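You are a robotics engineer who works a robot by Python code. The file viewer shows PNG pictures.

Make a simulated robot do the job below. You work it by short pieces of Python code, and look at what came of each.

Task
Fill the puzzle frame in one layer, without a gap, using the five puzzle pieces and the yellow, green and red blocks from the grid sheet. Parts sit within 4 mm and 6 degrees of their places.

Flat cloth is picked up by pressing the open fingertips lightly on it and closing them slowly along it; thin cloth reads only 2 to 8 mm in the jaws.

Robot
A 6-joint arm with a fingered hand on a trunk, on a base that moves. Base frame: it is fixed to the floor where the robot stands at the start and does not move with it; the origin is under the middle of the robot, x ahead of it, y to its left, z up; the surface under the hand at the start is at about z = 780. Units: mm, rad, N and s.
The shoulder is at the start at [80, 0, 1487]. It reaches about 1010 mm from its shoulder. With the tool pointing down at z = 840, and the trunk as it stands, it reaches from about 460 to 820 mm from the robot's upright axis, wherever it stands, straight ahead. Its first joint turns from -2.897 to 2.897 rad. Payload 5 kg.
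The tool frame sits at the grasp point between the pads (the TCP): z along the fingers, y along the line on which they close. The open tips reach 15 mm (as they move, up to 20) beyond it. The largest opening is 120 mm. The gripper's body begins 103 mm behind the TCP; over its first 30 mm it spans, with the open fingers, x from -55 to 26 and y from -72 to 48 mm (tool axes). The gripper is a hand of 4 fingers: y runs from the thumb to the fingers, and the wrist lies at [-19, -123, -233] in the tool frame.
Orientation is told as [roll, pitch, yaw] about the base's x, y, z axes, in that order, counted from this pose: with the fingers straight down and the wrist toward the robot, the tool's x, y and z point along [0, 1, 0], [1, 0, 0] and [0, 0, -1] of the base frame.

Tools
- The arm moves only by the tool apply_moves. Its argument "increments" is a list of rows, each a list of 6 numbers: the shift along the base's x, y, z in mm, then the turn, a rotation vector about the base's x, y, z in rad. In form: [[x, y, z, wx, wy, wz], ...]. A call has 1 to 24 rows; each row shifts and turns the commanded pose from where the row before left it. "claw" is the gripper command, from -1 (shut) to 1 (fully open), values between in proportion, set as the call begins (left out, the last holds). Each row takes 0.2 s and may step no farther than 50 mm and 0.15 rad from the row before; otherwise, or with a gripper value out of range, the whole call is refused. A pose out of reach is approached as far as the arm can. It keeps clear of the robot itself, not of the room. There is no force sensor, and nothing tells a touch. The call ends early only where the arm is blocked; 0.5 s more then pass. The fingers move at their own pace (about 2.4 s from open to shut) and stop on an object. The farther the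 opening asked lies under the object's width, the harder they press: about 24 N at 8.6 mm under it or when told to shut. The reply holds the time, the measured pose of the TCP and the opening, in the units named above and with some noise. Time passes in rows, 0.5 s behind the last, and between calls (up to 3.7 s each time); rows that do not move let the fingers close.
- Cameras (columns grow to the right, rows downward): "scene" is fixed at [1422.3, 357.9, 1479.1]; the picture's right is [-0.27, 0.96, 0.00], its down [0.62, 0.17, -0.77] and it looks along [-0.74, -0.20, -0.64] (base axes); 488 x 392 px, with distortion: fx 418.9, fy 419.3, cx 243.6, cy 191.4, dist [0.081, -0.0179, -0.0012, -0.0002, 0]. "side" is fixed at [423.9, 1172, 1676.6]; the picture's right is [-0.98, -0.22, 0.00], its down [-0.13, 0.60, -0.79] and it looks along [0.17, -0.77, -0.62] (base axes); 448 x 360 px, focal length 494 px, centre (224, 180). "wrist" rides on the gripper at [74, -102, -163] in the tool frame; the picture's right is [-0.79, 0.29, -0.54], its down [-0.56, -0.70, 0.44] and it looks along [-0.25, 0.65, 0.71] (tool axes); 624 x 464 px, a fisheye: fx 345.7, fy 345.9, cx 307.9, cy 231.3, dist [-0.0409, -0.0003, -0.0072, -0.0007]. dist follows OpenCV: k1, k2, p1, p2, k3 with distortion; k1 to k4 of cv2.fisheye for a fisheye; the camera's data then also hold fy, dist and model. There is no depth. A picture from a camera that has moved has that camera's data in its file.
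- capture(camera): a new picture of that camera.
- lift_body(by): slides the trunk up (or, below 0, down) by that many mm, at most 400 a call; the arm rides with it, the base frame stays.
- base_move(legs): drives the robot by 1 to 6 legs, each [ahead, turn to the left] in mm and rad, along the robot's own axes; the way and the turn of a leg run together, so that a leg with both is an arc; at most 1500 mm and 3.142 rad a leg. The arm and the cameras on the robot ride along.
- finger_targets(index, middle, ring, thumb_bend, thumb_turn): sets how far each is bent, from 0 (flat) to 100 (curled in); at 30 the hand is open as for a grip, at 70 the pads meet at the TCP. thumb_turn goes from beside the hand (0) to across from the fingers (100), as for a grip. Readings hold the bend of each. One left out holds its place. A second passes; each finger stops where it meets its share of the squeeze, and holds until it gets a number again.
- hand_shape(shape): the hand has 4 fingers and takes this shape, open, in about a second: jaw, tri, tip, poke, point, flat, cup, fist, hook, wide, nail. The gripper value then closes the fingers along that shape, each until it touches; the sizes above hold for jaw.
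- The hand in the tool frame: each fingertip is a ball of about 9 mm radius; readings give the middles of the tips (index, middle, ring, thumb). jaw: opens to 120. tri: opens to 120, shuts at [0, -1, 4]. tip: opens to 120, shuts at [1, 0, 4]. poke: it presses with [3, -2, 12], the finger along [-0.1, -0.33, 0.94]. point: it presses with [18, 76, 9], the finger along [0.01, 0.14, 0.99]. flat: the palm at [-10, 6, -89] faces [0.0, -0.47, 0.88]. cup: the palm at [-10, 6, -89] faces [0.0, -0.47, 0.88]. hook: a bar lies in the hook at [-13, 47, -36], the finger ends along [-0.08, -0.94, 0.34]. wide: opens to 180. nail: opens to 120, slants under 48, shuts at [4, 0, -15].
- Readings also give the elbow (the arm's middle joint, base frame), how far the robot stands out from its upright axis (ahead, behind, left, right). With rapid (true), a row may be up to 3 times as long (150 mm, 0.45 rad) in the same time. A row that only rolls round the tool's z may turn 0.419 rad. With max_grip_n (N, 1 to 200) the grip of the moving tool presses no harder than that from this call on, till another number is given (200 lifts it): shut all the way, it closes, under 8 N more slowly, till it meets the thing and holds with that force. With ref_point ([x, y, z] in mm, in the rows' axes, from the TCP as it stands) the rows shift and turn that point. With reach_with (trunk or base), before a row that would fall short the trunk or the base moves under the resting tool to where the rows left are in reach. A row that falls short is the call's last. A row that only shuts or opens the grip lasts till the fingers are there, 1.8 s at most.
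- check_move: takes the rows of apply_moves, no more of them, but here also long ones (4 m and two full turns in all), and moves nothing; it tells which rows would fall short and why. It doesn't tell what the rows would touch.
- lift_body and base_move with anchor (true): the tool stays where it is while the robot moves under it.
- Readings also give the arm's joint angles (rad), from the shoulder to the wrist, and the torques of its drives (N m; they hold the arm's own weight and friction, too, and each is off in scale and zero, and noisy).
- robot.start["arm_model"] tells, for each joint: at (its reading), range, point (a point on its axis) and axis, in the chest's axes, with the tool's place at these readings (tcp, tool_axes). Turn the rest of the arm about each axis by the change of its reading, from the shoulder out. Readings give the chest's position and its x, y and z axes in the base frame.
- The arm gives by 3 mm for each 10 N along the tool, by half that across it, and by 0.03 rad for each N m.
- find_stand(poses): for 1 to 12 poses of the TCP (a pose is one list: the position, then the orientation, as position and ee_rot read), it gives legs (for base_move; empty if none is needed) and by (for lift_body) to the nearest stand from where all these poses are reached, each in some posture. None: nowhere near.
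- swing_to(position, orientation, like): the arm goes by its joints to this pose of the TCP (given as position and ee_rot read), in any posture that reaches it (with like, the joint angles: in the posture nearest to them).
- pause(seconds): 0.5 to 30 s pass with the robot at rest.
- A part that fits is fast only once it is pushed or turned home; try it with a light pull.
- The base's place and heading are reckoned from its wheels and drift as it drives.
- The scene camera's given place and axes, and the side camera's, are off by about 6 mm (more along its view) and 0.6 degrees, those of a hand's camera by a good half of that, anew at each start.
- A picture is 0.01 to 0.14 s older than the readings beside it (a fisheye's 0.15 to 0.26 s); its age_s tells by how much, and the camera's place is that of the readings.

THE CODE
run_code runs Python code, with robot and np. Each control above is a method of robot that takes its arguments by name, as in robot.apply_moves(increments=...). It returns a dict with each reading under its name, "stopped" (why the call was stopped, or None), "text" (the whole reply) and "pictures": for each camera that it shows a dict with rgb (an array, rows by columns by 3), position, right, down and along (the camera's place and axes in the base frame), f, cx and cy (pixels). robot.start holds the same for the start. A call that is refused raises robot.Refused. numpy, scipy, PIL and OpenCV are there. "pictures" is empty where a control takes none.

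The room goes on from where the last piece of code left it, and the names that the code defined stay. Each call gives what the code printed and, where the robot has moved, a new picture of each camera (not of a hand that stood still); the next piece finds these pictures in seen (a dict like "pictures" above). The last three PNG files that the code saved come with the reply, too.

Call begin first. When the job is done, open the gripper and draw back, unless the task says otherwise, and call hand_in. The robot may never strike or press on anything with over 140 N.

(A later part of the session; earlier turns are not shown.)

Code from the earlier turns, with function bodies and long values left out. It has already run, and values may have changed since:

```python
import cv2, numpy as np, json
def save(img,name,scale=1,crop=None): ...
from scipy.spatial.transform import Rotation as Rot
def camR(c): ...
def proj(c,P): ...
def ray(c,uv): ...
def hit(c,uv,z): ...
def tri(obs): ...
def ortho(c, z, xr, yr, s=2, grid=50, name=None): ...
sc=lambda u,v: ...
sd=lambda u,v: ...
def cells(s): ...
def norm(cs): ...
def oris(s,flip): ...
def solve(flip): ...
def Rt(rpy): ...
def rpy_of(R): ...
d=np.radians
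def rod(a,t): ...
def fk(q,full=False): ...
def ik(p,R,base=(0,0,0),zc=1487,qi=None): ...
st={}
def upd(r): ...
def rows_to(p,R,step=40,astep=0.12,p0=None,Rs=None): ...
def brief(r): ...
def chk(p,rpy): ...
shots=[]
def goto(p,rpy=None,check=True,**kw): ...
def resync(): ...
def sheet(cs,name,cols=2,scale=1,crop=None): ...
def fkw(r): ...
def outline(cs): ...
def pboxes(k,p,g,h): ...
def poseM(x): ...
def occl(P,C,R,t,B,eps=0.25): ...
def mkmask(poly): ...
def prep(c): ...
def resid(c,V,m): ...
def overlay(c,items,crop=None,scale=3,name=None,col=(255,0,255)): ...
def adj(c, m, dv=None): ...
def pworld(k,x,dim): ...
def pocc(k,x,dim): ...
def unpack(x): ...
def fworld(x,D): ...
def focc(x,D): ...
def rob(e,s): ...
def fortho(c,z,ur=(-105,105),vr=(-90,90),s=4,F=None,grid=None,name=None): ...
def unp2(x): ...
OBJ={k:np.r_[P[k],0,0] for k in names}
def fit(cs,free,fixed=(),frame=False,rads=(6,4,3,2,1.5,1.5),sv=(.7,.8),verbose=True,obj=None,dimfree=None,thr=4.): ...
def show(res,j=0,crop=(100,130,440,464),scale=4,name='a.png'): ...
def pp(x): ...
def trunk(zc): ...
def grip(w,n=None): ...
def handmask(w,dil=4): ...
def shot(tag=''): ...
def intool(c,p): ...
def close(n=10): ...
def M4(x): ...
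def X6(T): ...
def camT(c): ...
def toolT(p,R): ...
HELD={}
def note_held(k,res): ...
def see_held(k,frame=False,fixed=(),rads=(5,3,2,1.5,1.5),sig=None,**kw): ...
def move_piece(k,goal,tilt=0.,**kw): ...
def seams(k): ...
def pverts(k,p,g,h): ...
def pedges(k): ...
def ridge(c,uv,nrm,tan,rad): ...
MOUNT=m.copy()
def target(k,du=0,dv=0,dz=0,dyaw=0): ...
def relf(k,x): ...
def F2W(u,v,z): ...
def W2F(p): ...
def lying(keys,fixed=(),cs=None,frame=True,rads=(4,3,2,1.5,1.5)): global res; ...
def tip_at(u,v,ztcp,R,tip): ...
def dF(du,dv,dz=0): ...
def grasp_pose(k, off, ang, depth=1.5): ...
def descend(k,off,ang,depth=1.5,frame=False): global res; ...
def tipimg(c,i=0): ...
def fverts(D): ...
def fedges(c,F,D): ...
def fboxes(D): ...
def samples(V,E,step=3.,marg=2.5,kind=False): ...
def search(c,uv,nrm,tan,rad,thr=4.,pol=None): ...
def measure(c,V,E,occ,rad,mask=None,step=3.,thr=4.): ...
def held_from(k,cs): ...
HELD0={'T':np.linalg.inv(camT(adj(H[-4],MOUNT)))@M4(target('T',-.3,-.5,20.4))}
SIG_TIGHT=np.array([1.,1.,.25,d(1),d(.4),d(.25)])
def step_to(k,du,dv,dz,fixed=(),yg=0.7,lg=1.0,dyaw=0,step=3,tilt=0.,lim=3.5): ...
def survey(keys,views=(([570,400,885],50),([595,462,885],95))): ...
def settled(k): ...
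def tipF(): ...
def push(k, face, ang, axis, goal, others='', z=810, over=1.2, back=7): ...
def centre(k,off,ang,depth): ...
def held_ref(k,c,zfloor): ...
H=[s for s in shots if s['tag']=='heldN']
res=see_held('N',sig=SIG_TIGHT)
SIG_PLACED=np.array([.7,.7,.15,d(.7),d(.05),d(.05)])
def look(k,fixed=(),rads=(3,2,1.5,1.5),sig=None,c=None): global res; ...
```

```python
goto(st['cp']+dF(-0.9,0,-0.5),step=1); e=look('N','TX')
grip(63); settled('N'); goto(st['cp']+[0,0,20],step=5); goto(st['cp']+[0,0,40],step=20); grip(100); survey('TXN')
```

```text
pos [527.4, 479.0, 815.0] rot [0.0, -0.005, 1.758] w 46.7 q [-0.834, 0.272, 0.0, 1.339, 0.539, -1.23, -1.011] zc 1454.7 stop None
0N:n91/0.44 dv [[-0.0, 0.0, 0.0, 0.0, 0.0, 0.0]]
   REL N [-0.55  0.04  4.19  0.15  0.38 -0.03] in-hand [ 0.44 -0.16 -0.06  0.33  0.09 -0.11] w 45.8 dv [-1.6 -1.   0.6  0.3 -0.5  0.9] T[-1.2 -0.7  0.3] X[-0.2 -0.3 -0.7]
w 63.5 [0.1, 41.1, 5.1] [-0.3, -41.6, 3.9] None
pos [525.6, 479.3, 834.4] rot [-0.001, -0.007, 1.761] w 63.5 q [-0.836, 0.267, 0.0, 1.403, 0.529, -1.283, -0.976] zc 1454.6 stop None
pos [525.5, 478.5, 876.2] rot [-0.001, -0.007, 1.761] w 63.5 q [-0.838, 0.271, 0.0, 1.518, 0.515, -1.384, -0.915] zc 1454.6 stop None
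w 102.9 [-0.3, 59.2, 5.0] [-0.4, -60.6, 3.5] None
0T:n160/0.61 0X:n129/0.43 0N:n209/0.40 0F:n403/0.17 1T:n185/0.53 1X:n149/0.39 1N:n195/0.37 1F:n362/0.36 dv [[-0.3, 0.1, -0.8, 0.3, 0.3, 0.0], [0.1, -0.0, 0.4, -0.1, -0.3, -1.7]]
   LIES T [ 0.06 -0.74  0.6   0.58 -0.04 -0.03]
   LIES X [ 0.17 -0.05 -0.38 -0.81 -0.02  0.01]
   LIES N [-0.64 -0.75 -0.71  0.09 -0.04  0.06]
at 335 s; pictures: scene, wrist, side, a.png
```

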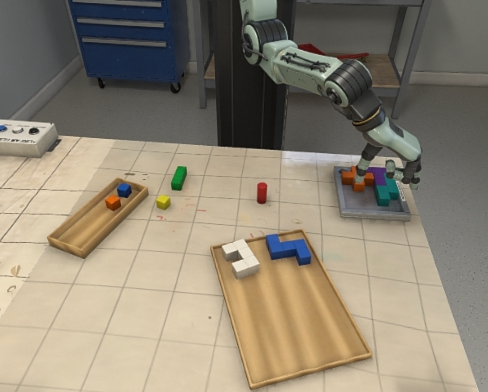

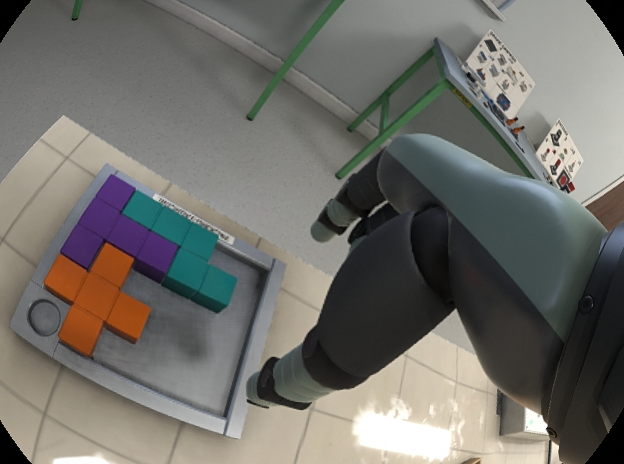

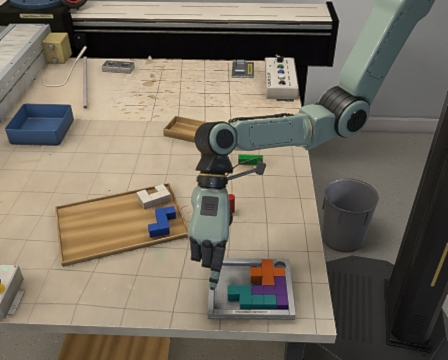

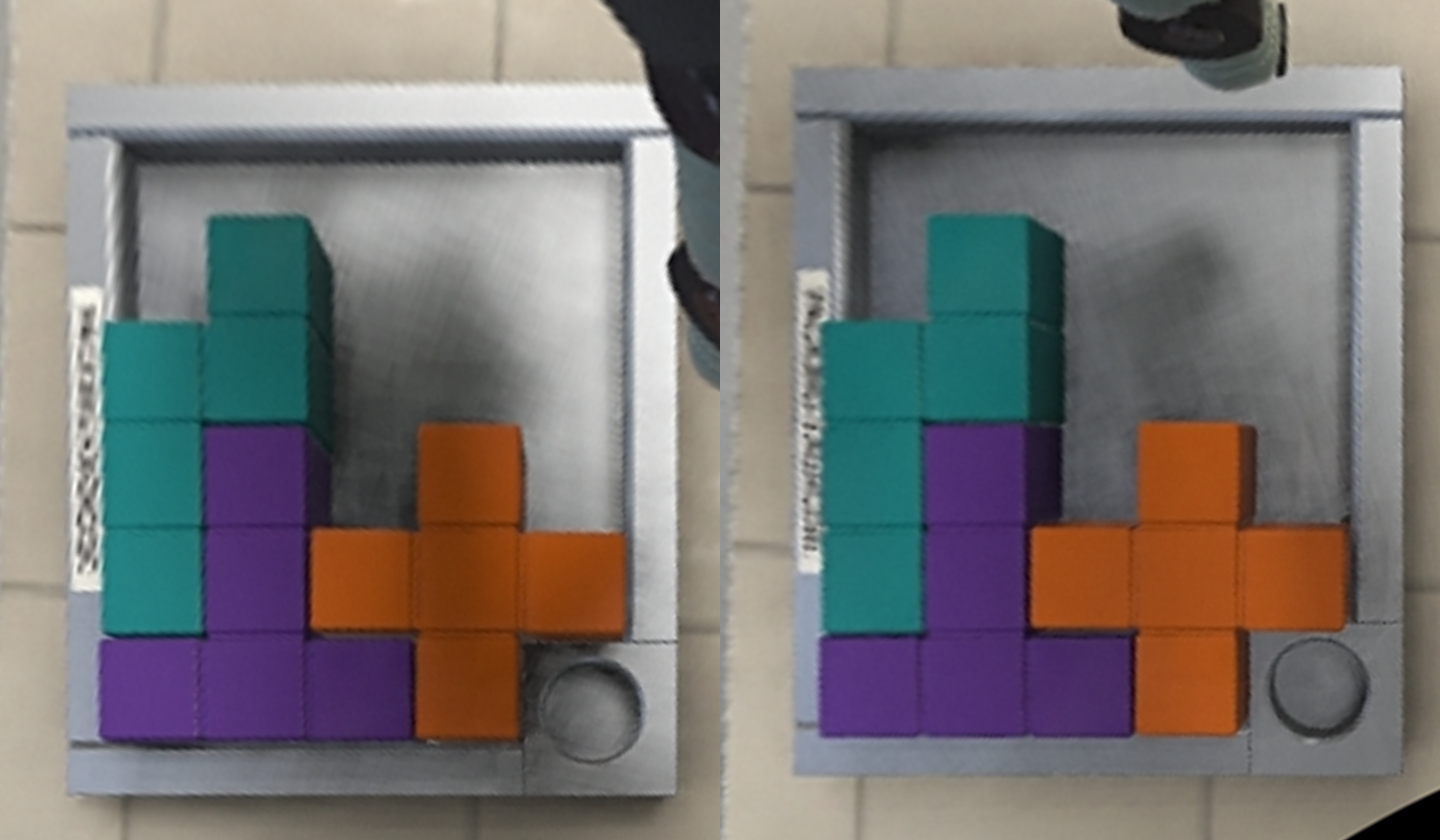

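```python
OBJ['T']=target('T',-.7,-.4); 
goto([740,300,900],[0,0,d(35)]); grip(42)
p,rpy=grasp_pose('Z',[0,0],90); goto(p+[0,0,55],rpy); lying('Z',frame=False,rads=(8,6,4,3,2,1.5))
descend('Z',[0,0],90,depth=1.0); centre('Z',[0,0],90,1.0); lying('Z',frame=False); note_held('Z',res); show(res);
```

```text
pos [739.0, 300.1, 900.1] rot [0.001, 0.001, 0.613] w 102.9 q [-0.483, 0.216, 0.0, 1.665, 0.082, -1.239, -0.129] zc 1454.6 stop None
w 43.7 [0.2, 30.6, 4.8] [-0.3, -31.5, 3.0] None
pos [789.2, 279.7, 862.0] rot [-0.005, -0.004, 0.483] w 43.6 q [-0.435, 0.281, 0.0, 1.464, 0.031, -1.096, -0.056] zc 1454.5 stop None
0Z:n202/0.31 dv [[0.0, 0.0, 0.0, -0.0, -0.0, 0.0]]
   LIES Z [786.2  278.66 784.11 -62.02  -0.     0.03]
bias [ 0.027 -0.278 -0.548]
pos [787.1, 280.0, 827.7] rot [-0.003, -0.004, 0.485] w 43.6 q [-0.435, 0.276, 0.0, 1.368, 0.033, -0.995, -0.059] zc 1454.7 stop None
0Z:n187/0.40 dv [[0.0, 0.0, 0.0, -0.0, -0.0, 0.0]]
   LIES Z [786.45 276.71 784.15 -61.93   0.02   0.03]
pos [785.3, 275.1, 809.6] rot [-0.004, -0.003, 0.486] w 43.6 q [-0.429, 0.272, 0.0, 1.318, 0.038, -0.942, -0.07] zc 1454.6 stop None
0Z:n155/0.36 dv [[0.0, -0.0, 0.0, -0.0, -0.0, 0.0]]
   LIES Z [786.91 277.86 783.98 -62.03  -0.     0.01]
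pinch centre in tool [1.611 2.66  1.554] yaw err 0.12302267381926991
pos [786.7, 278.0, 806.6] rot [-0.004, -0.003, 0.483] w 43.6 q [-0.431, 0.279, 0.0, 1.304, 0.037, -0.934, -0.066] zc 1454.6 stop None
0Z:n157/0.38 dv [[-0.0, 0.0, -0.0, -0.0, 0.0, 0.0]]
   LIES Z [787.6  277.44 784.23 -62.23   0.02  -0.  ]
at 346 s; pictures: scene, wrist, side, a.png
```

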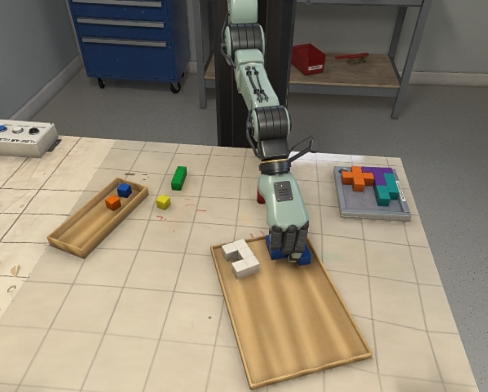

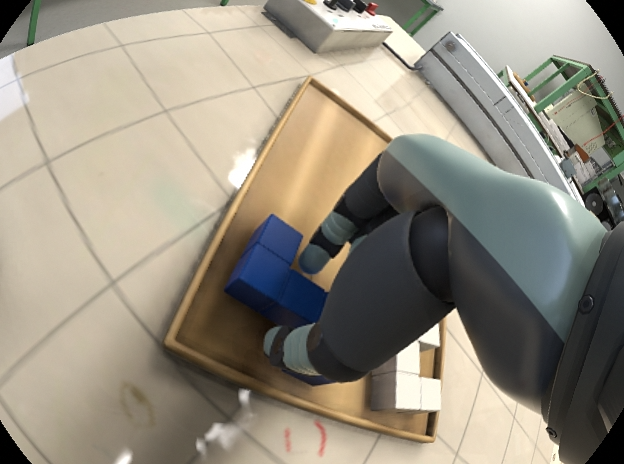

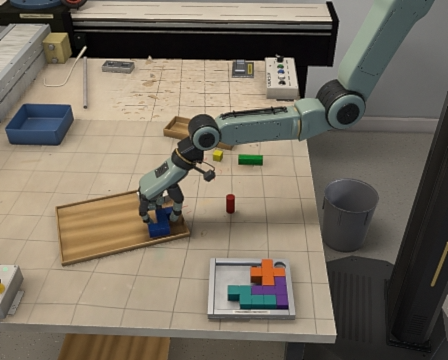

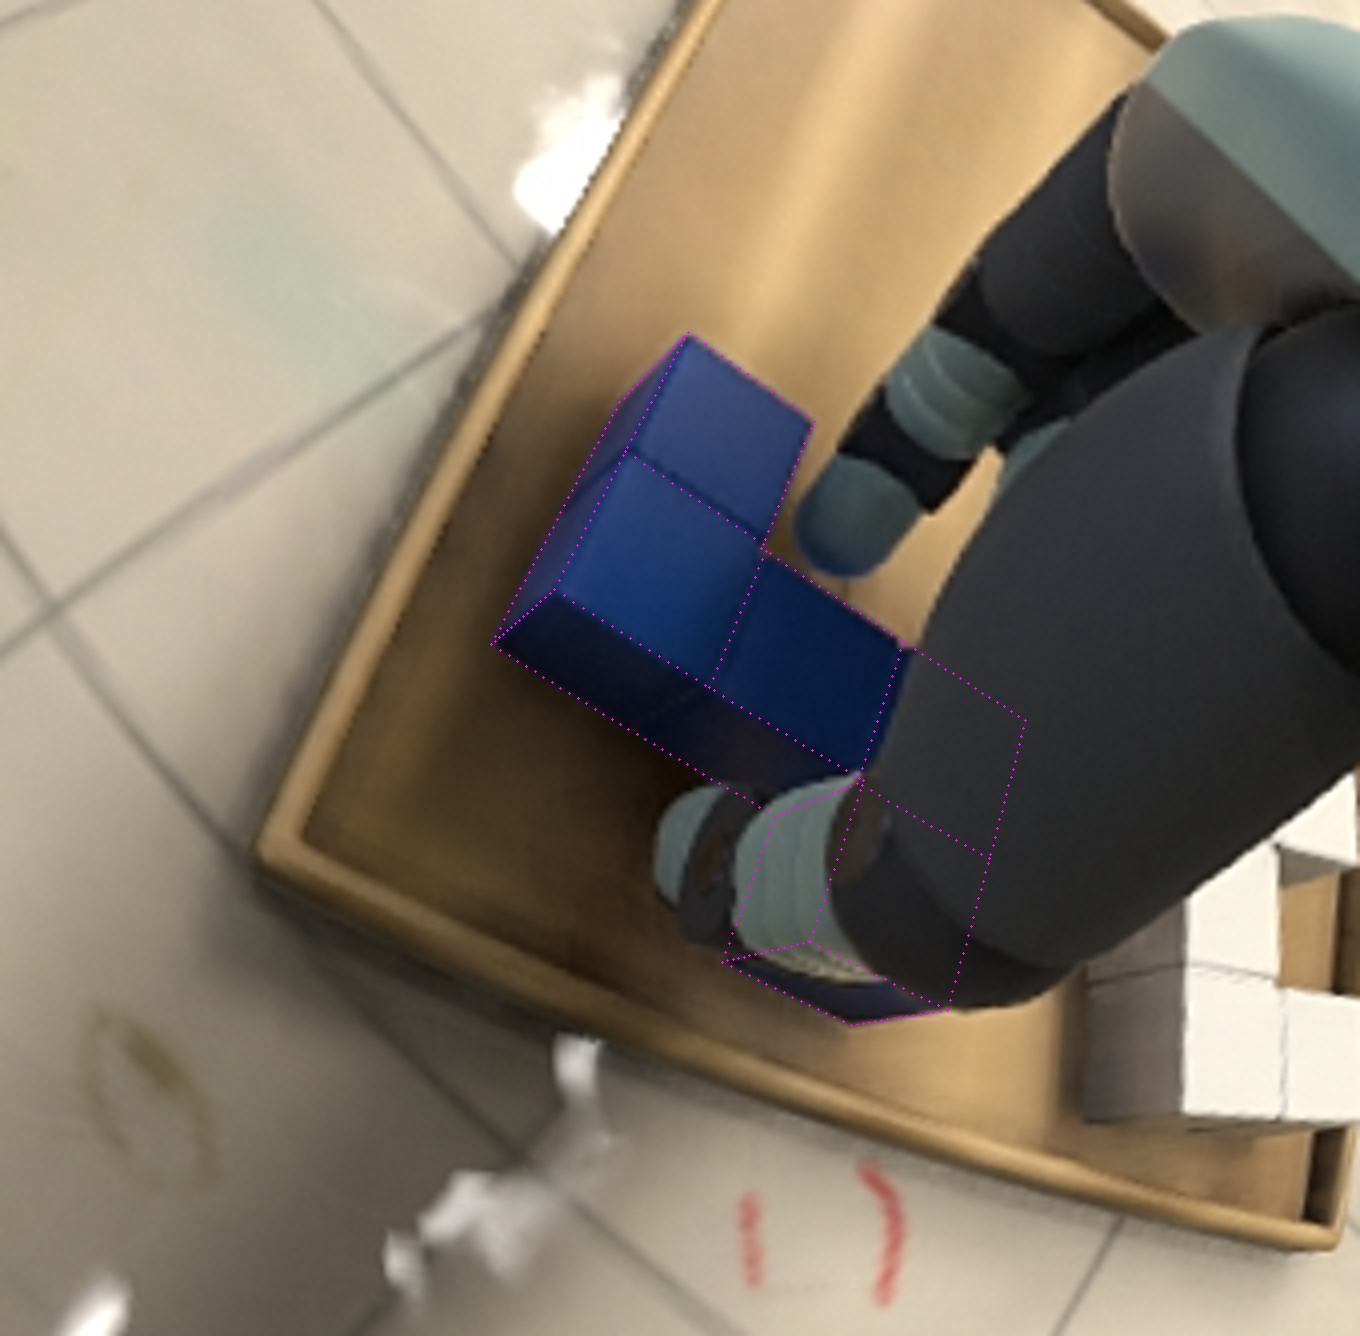

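```python
close(10); res=see_held('Z'); held_ref('Z',shots[-1],784.2)
goto(st['cp']+[0,0,12],step=4); res=see_held('Z')
goto(st['cp']+[0,0,70],step=15); res=see_held('Z')
goto([690,370,890],[0,0,d(65)]); res=see_held('Z'); print(pp(X6(np.linalg.inv(HELD0['Z'])@HELD['Z'])))
OBJ['Z']=X6(camT(adj(shots[-1],MOUNT))@HELD0['Z'])
move_piece('Z',target('Z',dz=55),wrap=False); e=look('Z','TXN')
e=step_to('Z',.4,-.7,33,'TXN',step=8); e=step_to('Z',.4,-.7,28,'TXN'); show(res,crop=(60,100,420,464));
```

```text
w 23.8 [2.1, 18.7, 4.9] [0.9, -20.8, 3.2] None
0Z:n166/0.34 dv [[-0.0, -0.0, -0.0, -0.0, -0.0, -0.0]]
Z [788.09 278.16 784.42 -60.87   0.73   1.77] sd [0.22 0.11 0.35 0.21 0.32 0.4 ] slip [-0.4   0.79  0.38  1.36 -1.23  1.45] w 23.8
0Z:n166/0.41 dv [[-0.0, 0.0, 0.0, -0.0, -0.0, -0.0]]
ref [788.32 278.09 784.57 -61.09   0.19   0.42]
pos [786.6, 277.8, 818.2] rot [-0.003, -0.004, 0.483] w 23.8 q [-0.431, 0.274, 0.0, 1.346, 0.037, -0.97, -0.065] zc 1454.6 stop None
0Z:n168/0.36 dv [[0.0, -0.0, -0.0, -0.0, -0.0, -0.0]]
Z [787.96 278.45 797.49 -61.5   -0.17   1.39] sd [0.23 0.1  0.37 0.19 0.31 0.43] slip [-0.35 -0.37  0.38 -0.35 -1.02  0.14] w 23.8
pos [788.0, 278.0, 888.2] rot [-0.003, -0.006, 0.483] w 23.6 q [-0.431, 0.281, 0.0, 1.539, 0.033, -1.171, -0.058] zc 1454.6 stop None
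0Z:n163/0.42 dv [[-0.0, -0.0, -0.0, 0.0, 0.0, 0.0]]
Z [787.69 278.24 867.13 -61.71  -0.73   1.11] sd [0.21 0.08 0.33 0.16 0.23 0.38] slip [ 0.04  0.01  0.17 -0.26 -0.04 -0.6 ] w 23.6
pos [688.9, 369.9, 891.1] rot [-0.006, -0.001, 1.134] w 23.1 q [-0.548, 0.267, 0.0, 1.566, 0.349, -1.285, -0.592] zc 1454.6 stop None
0Z:n161/0.42 dv [[0.0, -0.0, 0.0, -0.0, -0.0, 0.0]]
Z [689.26 372.32 867.76 -27.1   -1.08   0.49] sd [0.16 0.14 0.3  0.15 0.27 0.32] slip [-0.31  0.15 -0.19 -2.5   0.24  0.26] w 23.1
[-0.63 -0.21  0.36 -3.1  -0.82 -0.21]
pos [570.3, 416.4, 863.9] rot [-0.001, -0.001, 1.754] w 23.1 q [-0.679, 0.243, 0.0, 1.524, 0.564, -1.443, -1.054] zc 1454.6 stop None
0Z:n162/0.34 dv [[0.0, -0.0, -0.0, 0.0, -0.0, 0.0]]
   REL Z [-0.71 -3.32 54.67 -1.59 -0.72  0.98] in-hand [-0.1   0.04  0.05 -1.47 -0.27  0.34] w 23.1 dv [-0.5 -0.9  1.  -0.5 -0.4  0.6] T[-1.   0.1 -0.2] X[-0.4 -0.1 -0.8] N[-0.8 -0.6  0.1]
0Z:n162/0.35 dv [[0.0, -0.0, -0.0, 0.0, -0.0, 0.0]]
   REL Z [ 0.16 -0.43 33.35 -0.34 -0.75  0.68] in-hand [-0.07  0.03  0.03 -1.37 -0.28  0.32] w 23.1 dv [-0.3  0.1  0.5 -0.2  0.  -0.1] T[-1.   0.1 -0.3] X[-0.5 -0.2 -0.9] N[-0.8 -1.  -0.1]
   tcp [571.3, 419.8, 841.1] lag [-0.7 -1.2 -2.5] tq [-0.47, 14.95, 0.25, 9.84, 0.94, 0.4, 0.07]
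0Z:n161/0.35 dv [[0.0, -0.0, -0.0, 0.0, -0.0, 0.0]]
   REL Z [ 1.45  0.01 27.82 -0.4  -0.66  0.64] in-hand [-0.05  0.07  0.04 -1.42 -0.2   0.27] w 23.1 dv [ 0.3 -1.2  1.6 -0.4  0.1 -0.8] T[-0.9 -0.1 -0.2] X[-0.4 -0.2 -0.8] N[-0.8 -1.1 -0.1]
   tcp [572.5, 420.1, 836.5] lag [ 0.2 -0.7 -1.7] tq [-0.66, 15.25, 0.16, 9.47, 0.99, 0.45, 0.14]
at 361 s; pictures: scene, wrist, side, a.png
```

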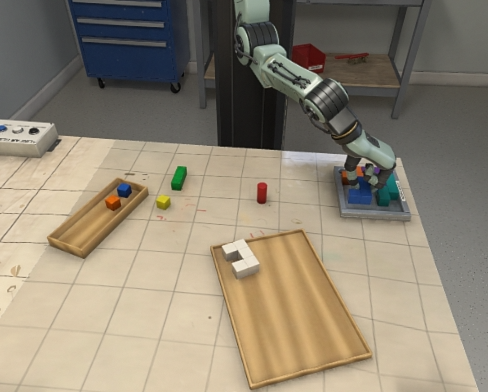

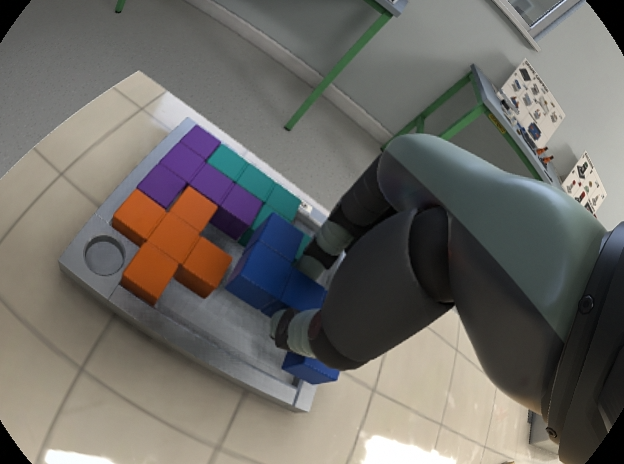

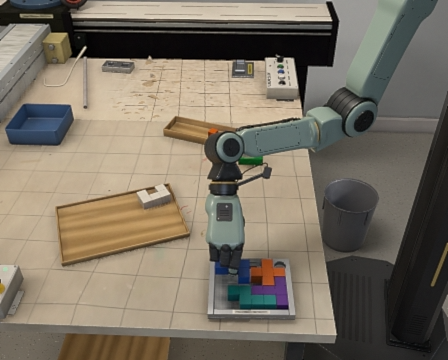

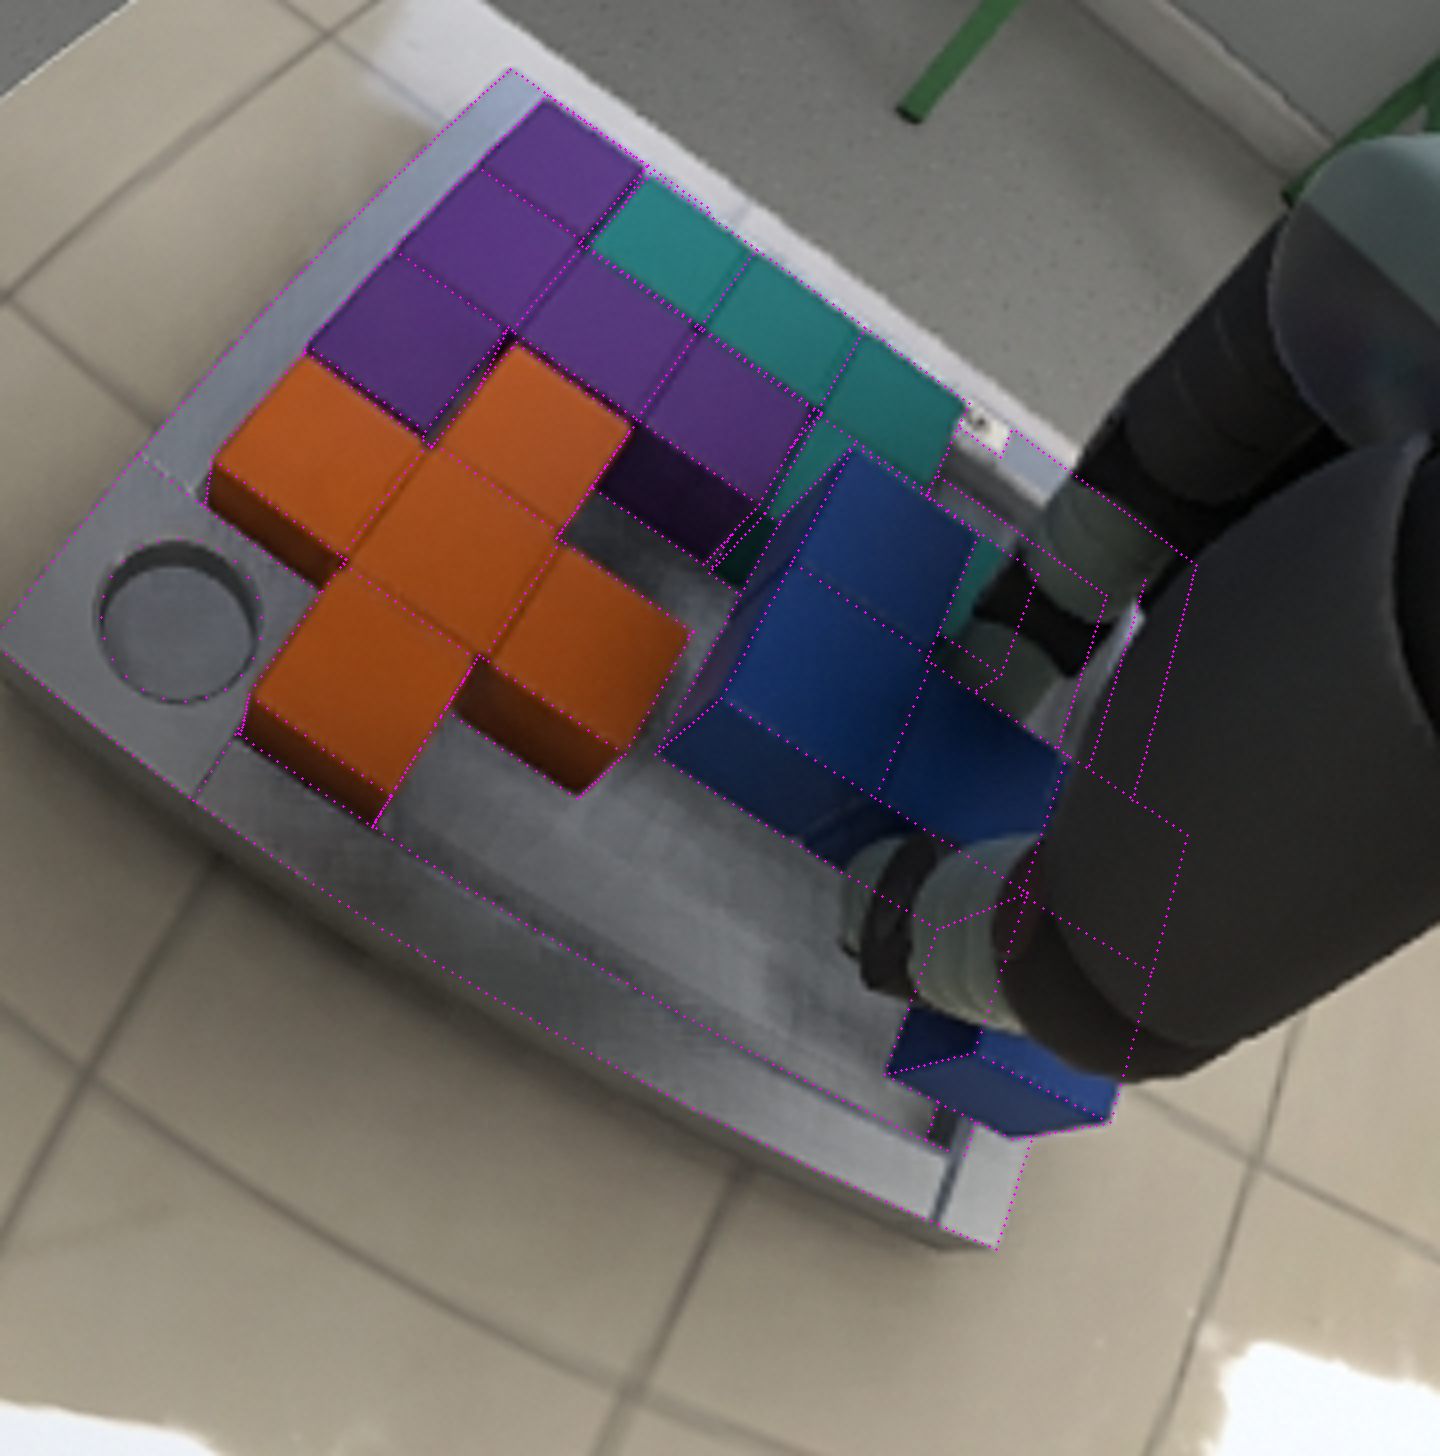

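```python
e=step_to('Z',1.0,-1.4,27.5,'TXN',lg=.9)
if e[1]<-.4 and e[0]>-.5:
    e=step_to('Z',1.0,-1.3,21,'TXN',lg=.6); e=step_to('Z',0,-.2,14.5,'TXN',lg=.8)
```

```text
0Z:n155/0.31 dv [[-0.0, -0.0, 0.0, 0.0, 0.0, -0.0]]
   REL Z [ 2.57 -0.96 27.41  4.45 -1.25  0.56] in-hand [ 0.9  -0.05  0.01  2.86 -0.76  0.12] w 22.4 dv [-1.3 -1.1  1.3 -0.4  0.3 -1.5] T[-0.9 -0.1 -0.3] X[-0.4 -0.3 -0.8] N[-0.8 -1.   0.1]
   tcp [572.6, 419.7, 837.2] lag [ 0.4  0.2 -0.7] tq [-0.37, 15.44, 0.37, 9.54, 0.98, 0.43, 0.12]
0Z:n159/0.41 dv [[0.0, 0.0, 0.0, 0.0, -0.0, 0.0]]
   REL Z [-0.1  -0.94 22.11 -1.11 -1.08  0.65] in-hand [-0.14 -0.08 -0.02 -0.57 -0.63  0.21] w 22.7 dv [ 0.7 -1.9  0.3 -0.7 -0.2 -1.1] T[-0.9 -0.2 -0.2] X[-0.4 -0.2 -0.7] N[-0.8 -1.  -0.1]
   tcp [570.5, 418.2, 832.3] lag [-0.8 -0.9  0.8] tq [-0.22, 15.29, 0.21, 9.72, 1.01, 0.5, 0.04]
0Z:n161/0.57 dv [[0.0, 0.0, -0.0, 0.0, -0.0, 0.0]]
   REL Z [ 0.79 -1.42 14.8  -0.83 -1.21  0.65] in-hand [-0.27 -0.17  0.04 -0.77 -0.67  0.23] w 22.7 dv [-0.6 -0.5  0.6 -0.5  0.4 -1.3] T[-0.9 -0.1 -0.2] X[-0.4 -0.2 -0.8] N[-0.8 -0.9  0. ]
   tcp [572.1, 417.9, 824.6] lag [ 0.8 -1.8  0.7] tq [-0.45, 14.78, 0.31, 9.3, 1.01, 0.39, 0.07]
at 365 s; pictures: scene, wrist, side
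```

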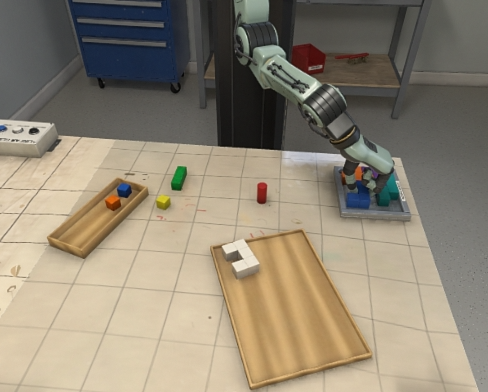

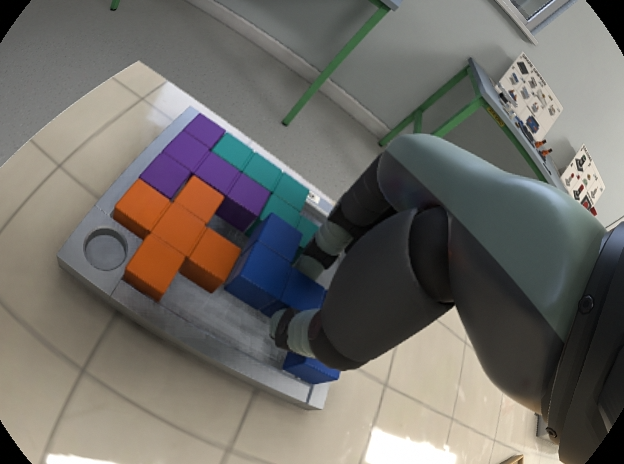

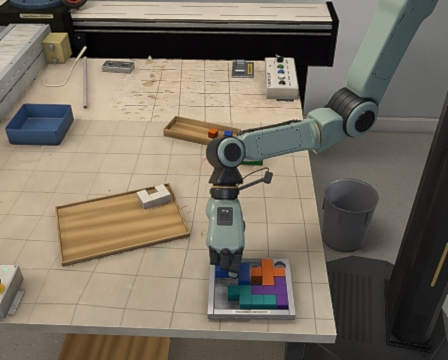

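```python
e=step_to('Z',0,-.3,13,'TXN',lg=.8,yg=.5)
if abs(e[1]+.3)<1.2 and abs(e[0])<1.2 and abs(e[3])<2:
    e=step_to('Z',0,-.3,8,'TXN',lg=.6,yg=.4)
show(res,crop=(60,100,420,464));
```

```text
0Z:n162/0.37 dv [[0.0, 0.0, 0.0, 0.0, -0.0, 0.0]]
   REL Z [-0.11 -0.32 12.76  0.07 -1.12  0.65] in-hand [-0.16 -0.14 -0.04 -0.39 -0.57  0.26] w 22.7 dv [ 0.3 -0.6  0.3 -0.4 -0.1 -1.3] T[-0.9 -0.2 -0.3] X[-0.4 -0.3 -0.7] N[-0.8 -0.8  0.1]
   tcp [570.8, 420.9, 821.5] lag [ 0.3  0.5 -0.6] tq [-0.49, 15.07, -0.23, 9.55, 0.93, 0.53, 0.11]
0Z:n146/0.39 dv [[0.0, 0.0, 0.0, 0.0, -0.0, 0.0]]
   REL Z [ 0.11 -0.15  7.8   0.2  -1.1   0.71] in-hand [-0.1  -0.09 -0.05 -0.26 -0.51  0.27] w 22.7 dv [-0.2 -0.5  0.6 -0.5 -0.2 -0.8] T[-0.8 -0.5 -0. ] X[-0.3 -0.2 -0.7] N[-0.7 -0.7 -0. ]
   tcp [569.8, 419.7, 818.4] lag [-0.7 -0.8  1.1] tq [-0.71, 15.12, 0.01, 9.84, 1.03, 0.45, 0.16]
at 368 s; pictures: scene, wrist, side, a.png
```

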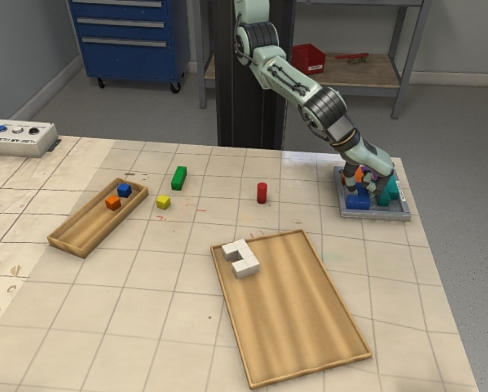

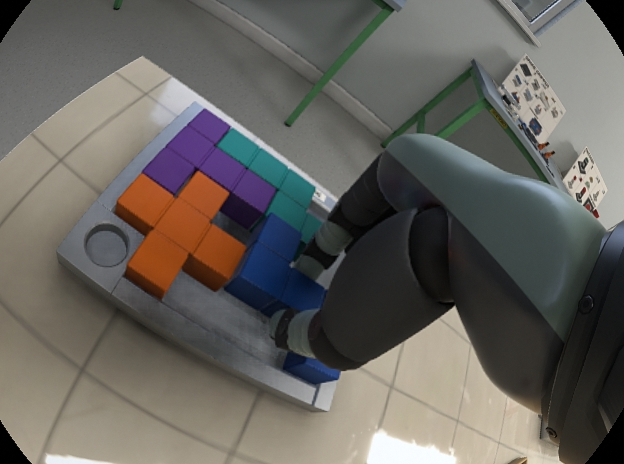

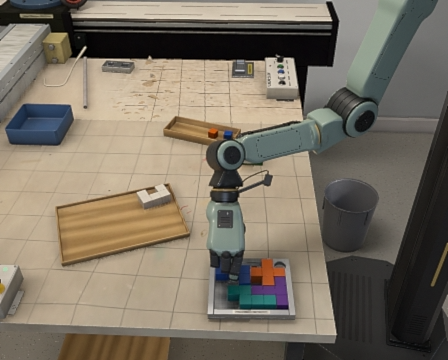

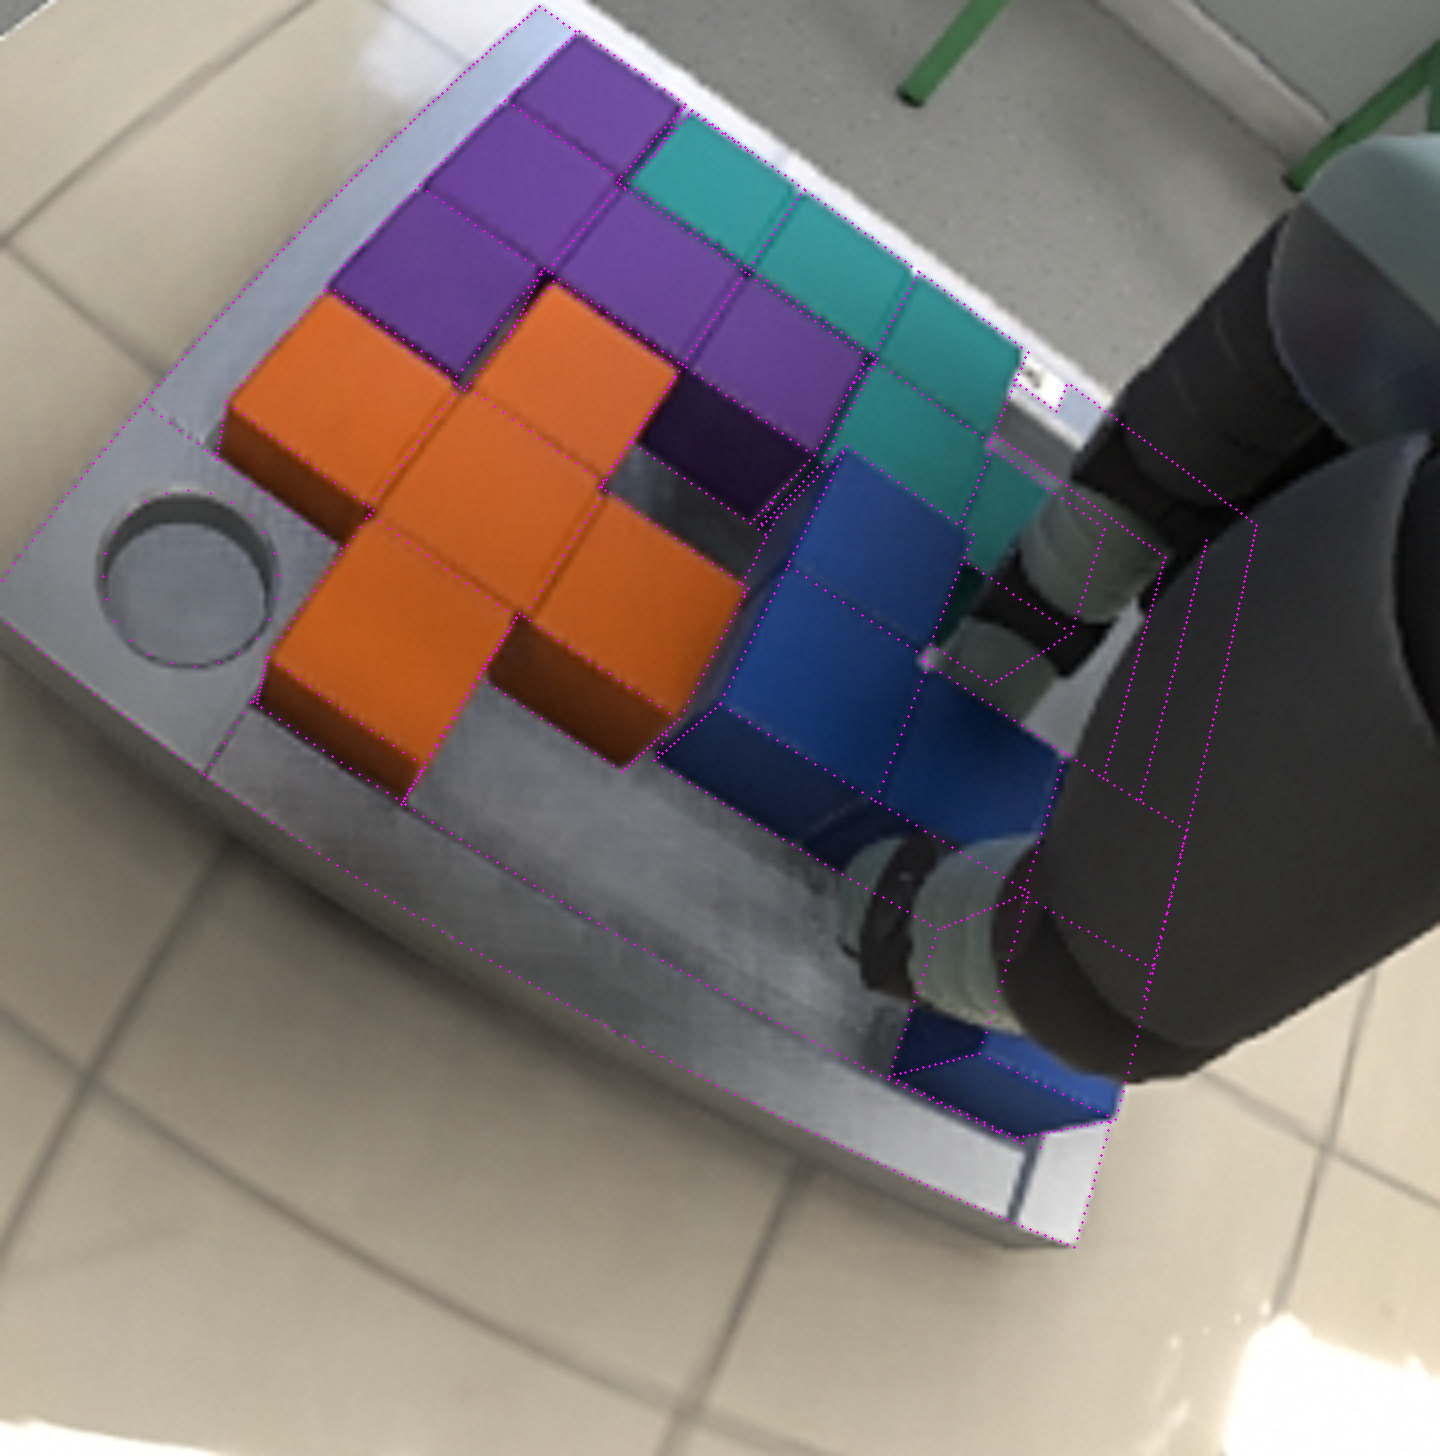

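```python
e=step_to('Z',0,-.3,3.2,'TXN',lg=.5,yg=0,step=2)
grip(33); settled('Z'); goto(st['cp']+[0,0,24],step=4); goto(st['cp']+[0,0,40],step=20); grip(100); survey('TXNZ')
```

```text
0Z:n137/0.41 dv [[0.0, 0.0, 0.0, 0.0, -0.0, 0.0]]
   REL Z [ 0.52  0.2   3.37  0.05 -0.85  0.63] in-hand [-0.27 -0.09 -0.06 -0.44 -0.29  0.26] w 22.7 dv [-0.4 -0.2  1.4  0.1  0.2 -1.4] T[-0.8 -0.1 -0.2] X[-0.3 -0.2 -0.7] N[-0.7 -0.4  0.1]
   tcp [571.0, 420.2, 813.3] lag [ 0.5 -0.2  0.6] tq [-0.87, 15.72, 0.4, 10.11, 0.98, 0.53, 0.09]
w 33.4 [0.6, 26.3, 4.4] [-0.1, -27.7, 2.9] None
pos [571.0, 419.5, 836.5] rot [-0.003, -0.001, 1.764] w 33.4 q [-0.686, 0.248, 0.0, 1.436, 0.571, -1.374, -1.103] zc 1454.6 stop None
pos [570.9, 420.3, 876.2] rot [-0.003, 0.001, 1.764] w 33.4 q [-0.688, 0.255, 0.0, 1.545, 0.56, -1.471, -1.04] zc 1454.6 stop None
w 101.7 [0.4, 59.6, 4.4] [-0.3, -60.4, 3.5] None
0T:n159/0.58 0X:n130/0.41 0N:n191/0.45 0Z:n183/0.40 0F:n348/0.17 1T:n185/0.49 1X:n150/0.44 1N:n183/0.36 1Z:n174/0.42 1F:n303/0.45 dv [[0.2, -1.3, 0.4, 0.3, 0.3, -0.3], [-0.3, 1.2, -0.7, 0.2, -0.4, -1.2]]
   LIES T [-0.49 -0.35 -0.22 -0.01 -0.05  0.04]
   LIES X [-0.02 -0.19 -0.07 -0.81 -0.03  0.01]
   LIES N [-0.62 -0.22 -0.64  0.12 -0.07  0.07]
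   LIES Z [ 0.74  0.32 -0.42  0.03 -0.06  0.04]
at 382 s; pictures: scene, wrist, side, a.png
```

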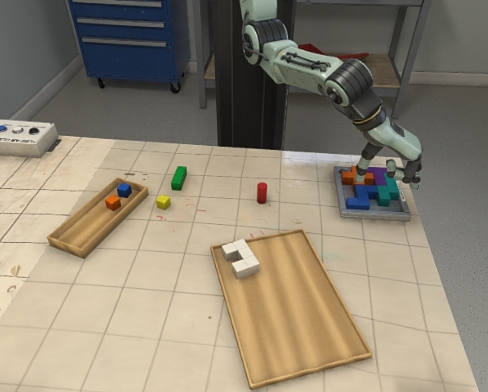

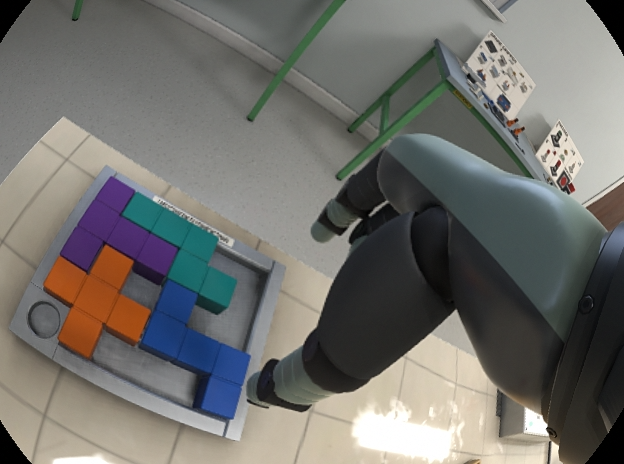

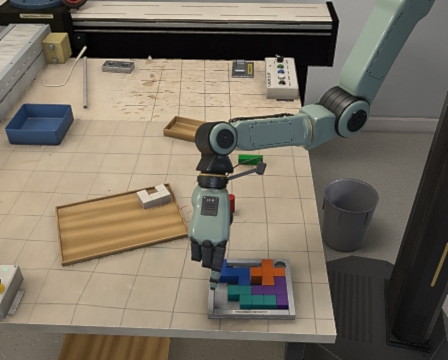

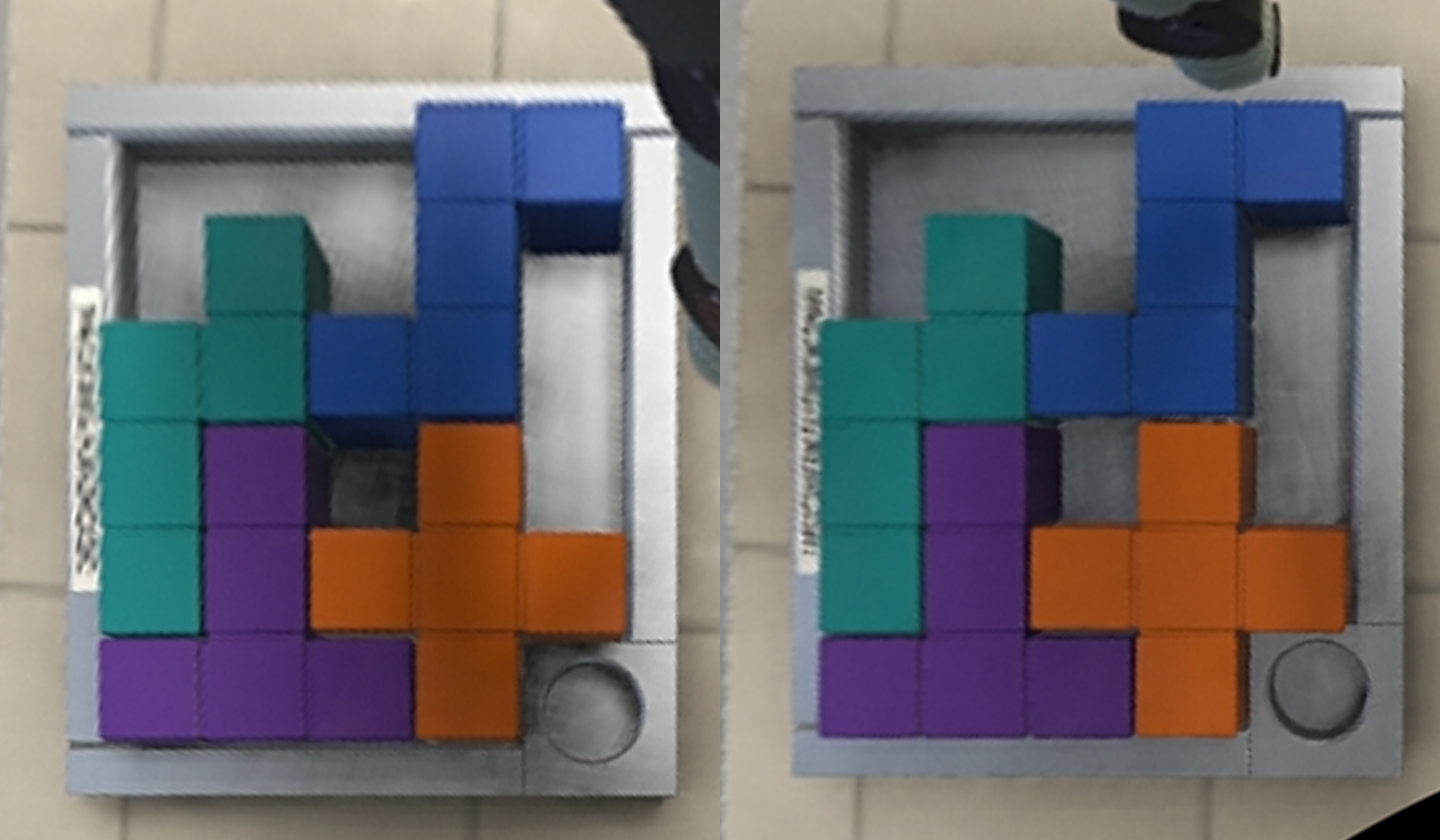

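```python
goto([740,260,900],[0,0,d(40)]); grip(94)
p,rpy=grasp_pose('U',[0,0],-90); goto(p+[0,0,55],rpy); lying('U',frame=False,rads=(8,6,4,3,2,1.5)); show(res)
for y in (-83,97): print(chk([700,60,803],[0,0,d(y)])[:200])
R,t=poseM(OBJ['U']); print('tray corner in U axes',(np.array([819,118,790])-t)@R,(np.array([708,303,790])-t)@R)
```

```text
pos [740.0, 258.6, 900.6] rot [0.005, -0.001, 0.693] w 101.7 q [-0.379, 0.187, 0.0, 1.71, 0.199, -1.281, -0.309] zc 1454.6 stop None
w 94.3 [-0.3, 55.9, 4.5] [0.1, -57.3, 3.7] None
pos [840.3, 193.4, 865.0] rot [-0.001, -0.005, 0.713] w 94.3 q [-0.187, 0.377, 0.0, 1.325, 0.342, -1.145, -0.581] zc 1455.0 stop None
0U:n215/0.37 dv [[0.0, 0.0, -0.0, -0.0, 0.0, 0.0]]
   LIES U [839.42 189.18 784.67 131.51   0.02  -0.  ]
every row is in reach
fingertips at the last pose, as now bent (base frame): [[707.0, 5.0, 799.0], [688.0, 63.0, 860.0], [667.0, 65.0, 869.0], [694.0, 117.0, 800.0]]
every row is in reach
fingertips at the last pose, as now bent (base frame): [[694.0, 116.0, 799.0], [713.0, 58.0, 859.0], [734.0, 56.0, 869.0], [707.0, 4.0, 799.0]]
tray corner in U axes [-39.771  62.464   5.772] [172.33   22.978   5.772]
at 388 s; pictures: scene, wrist, side, a.png
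```

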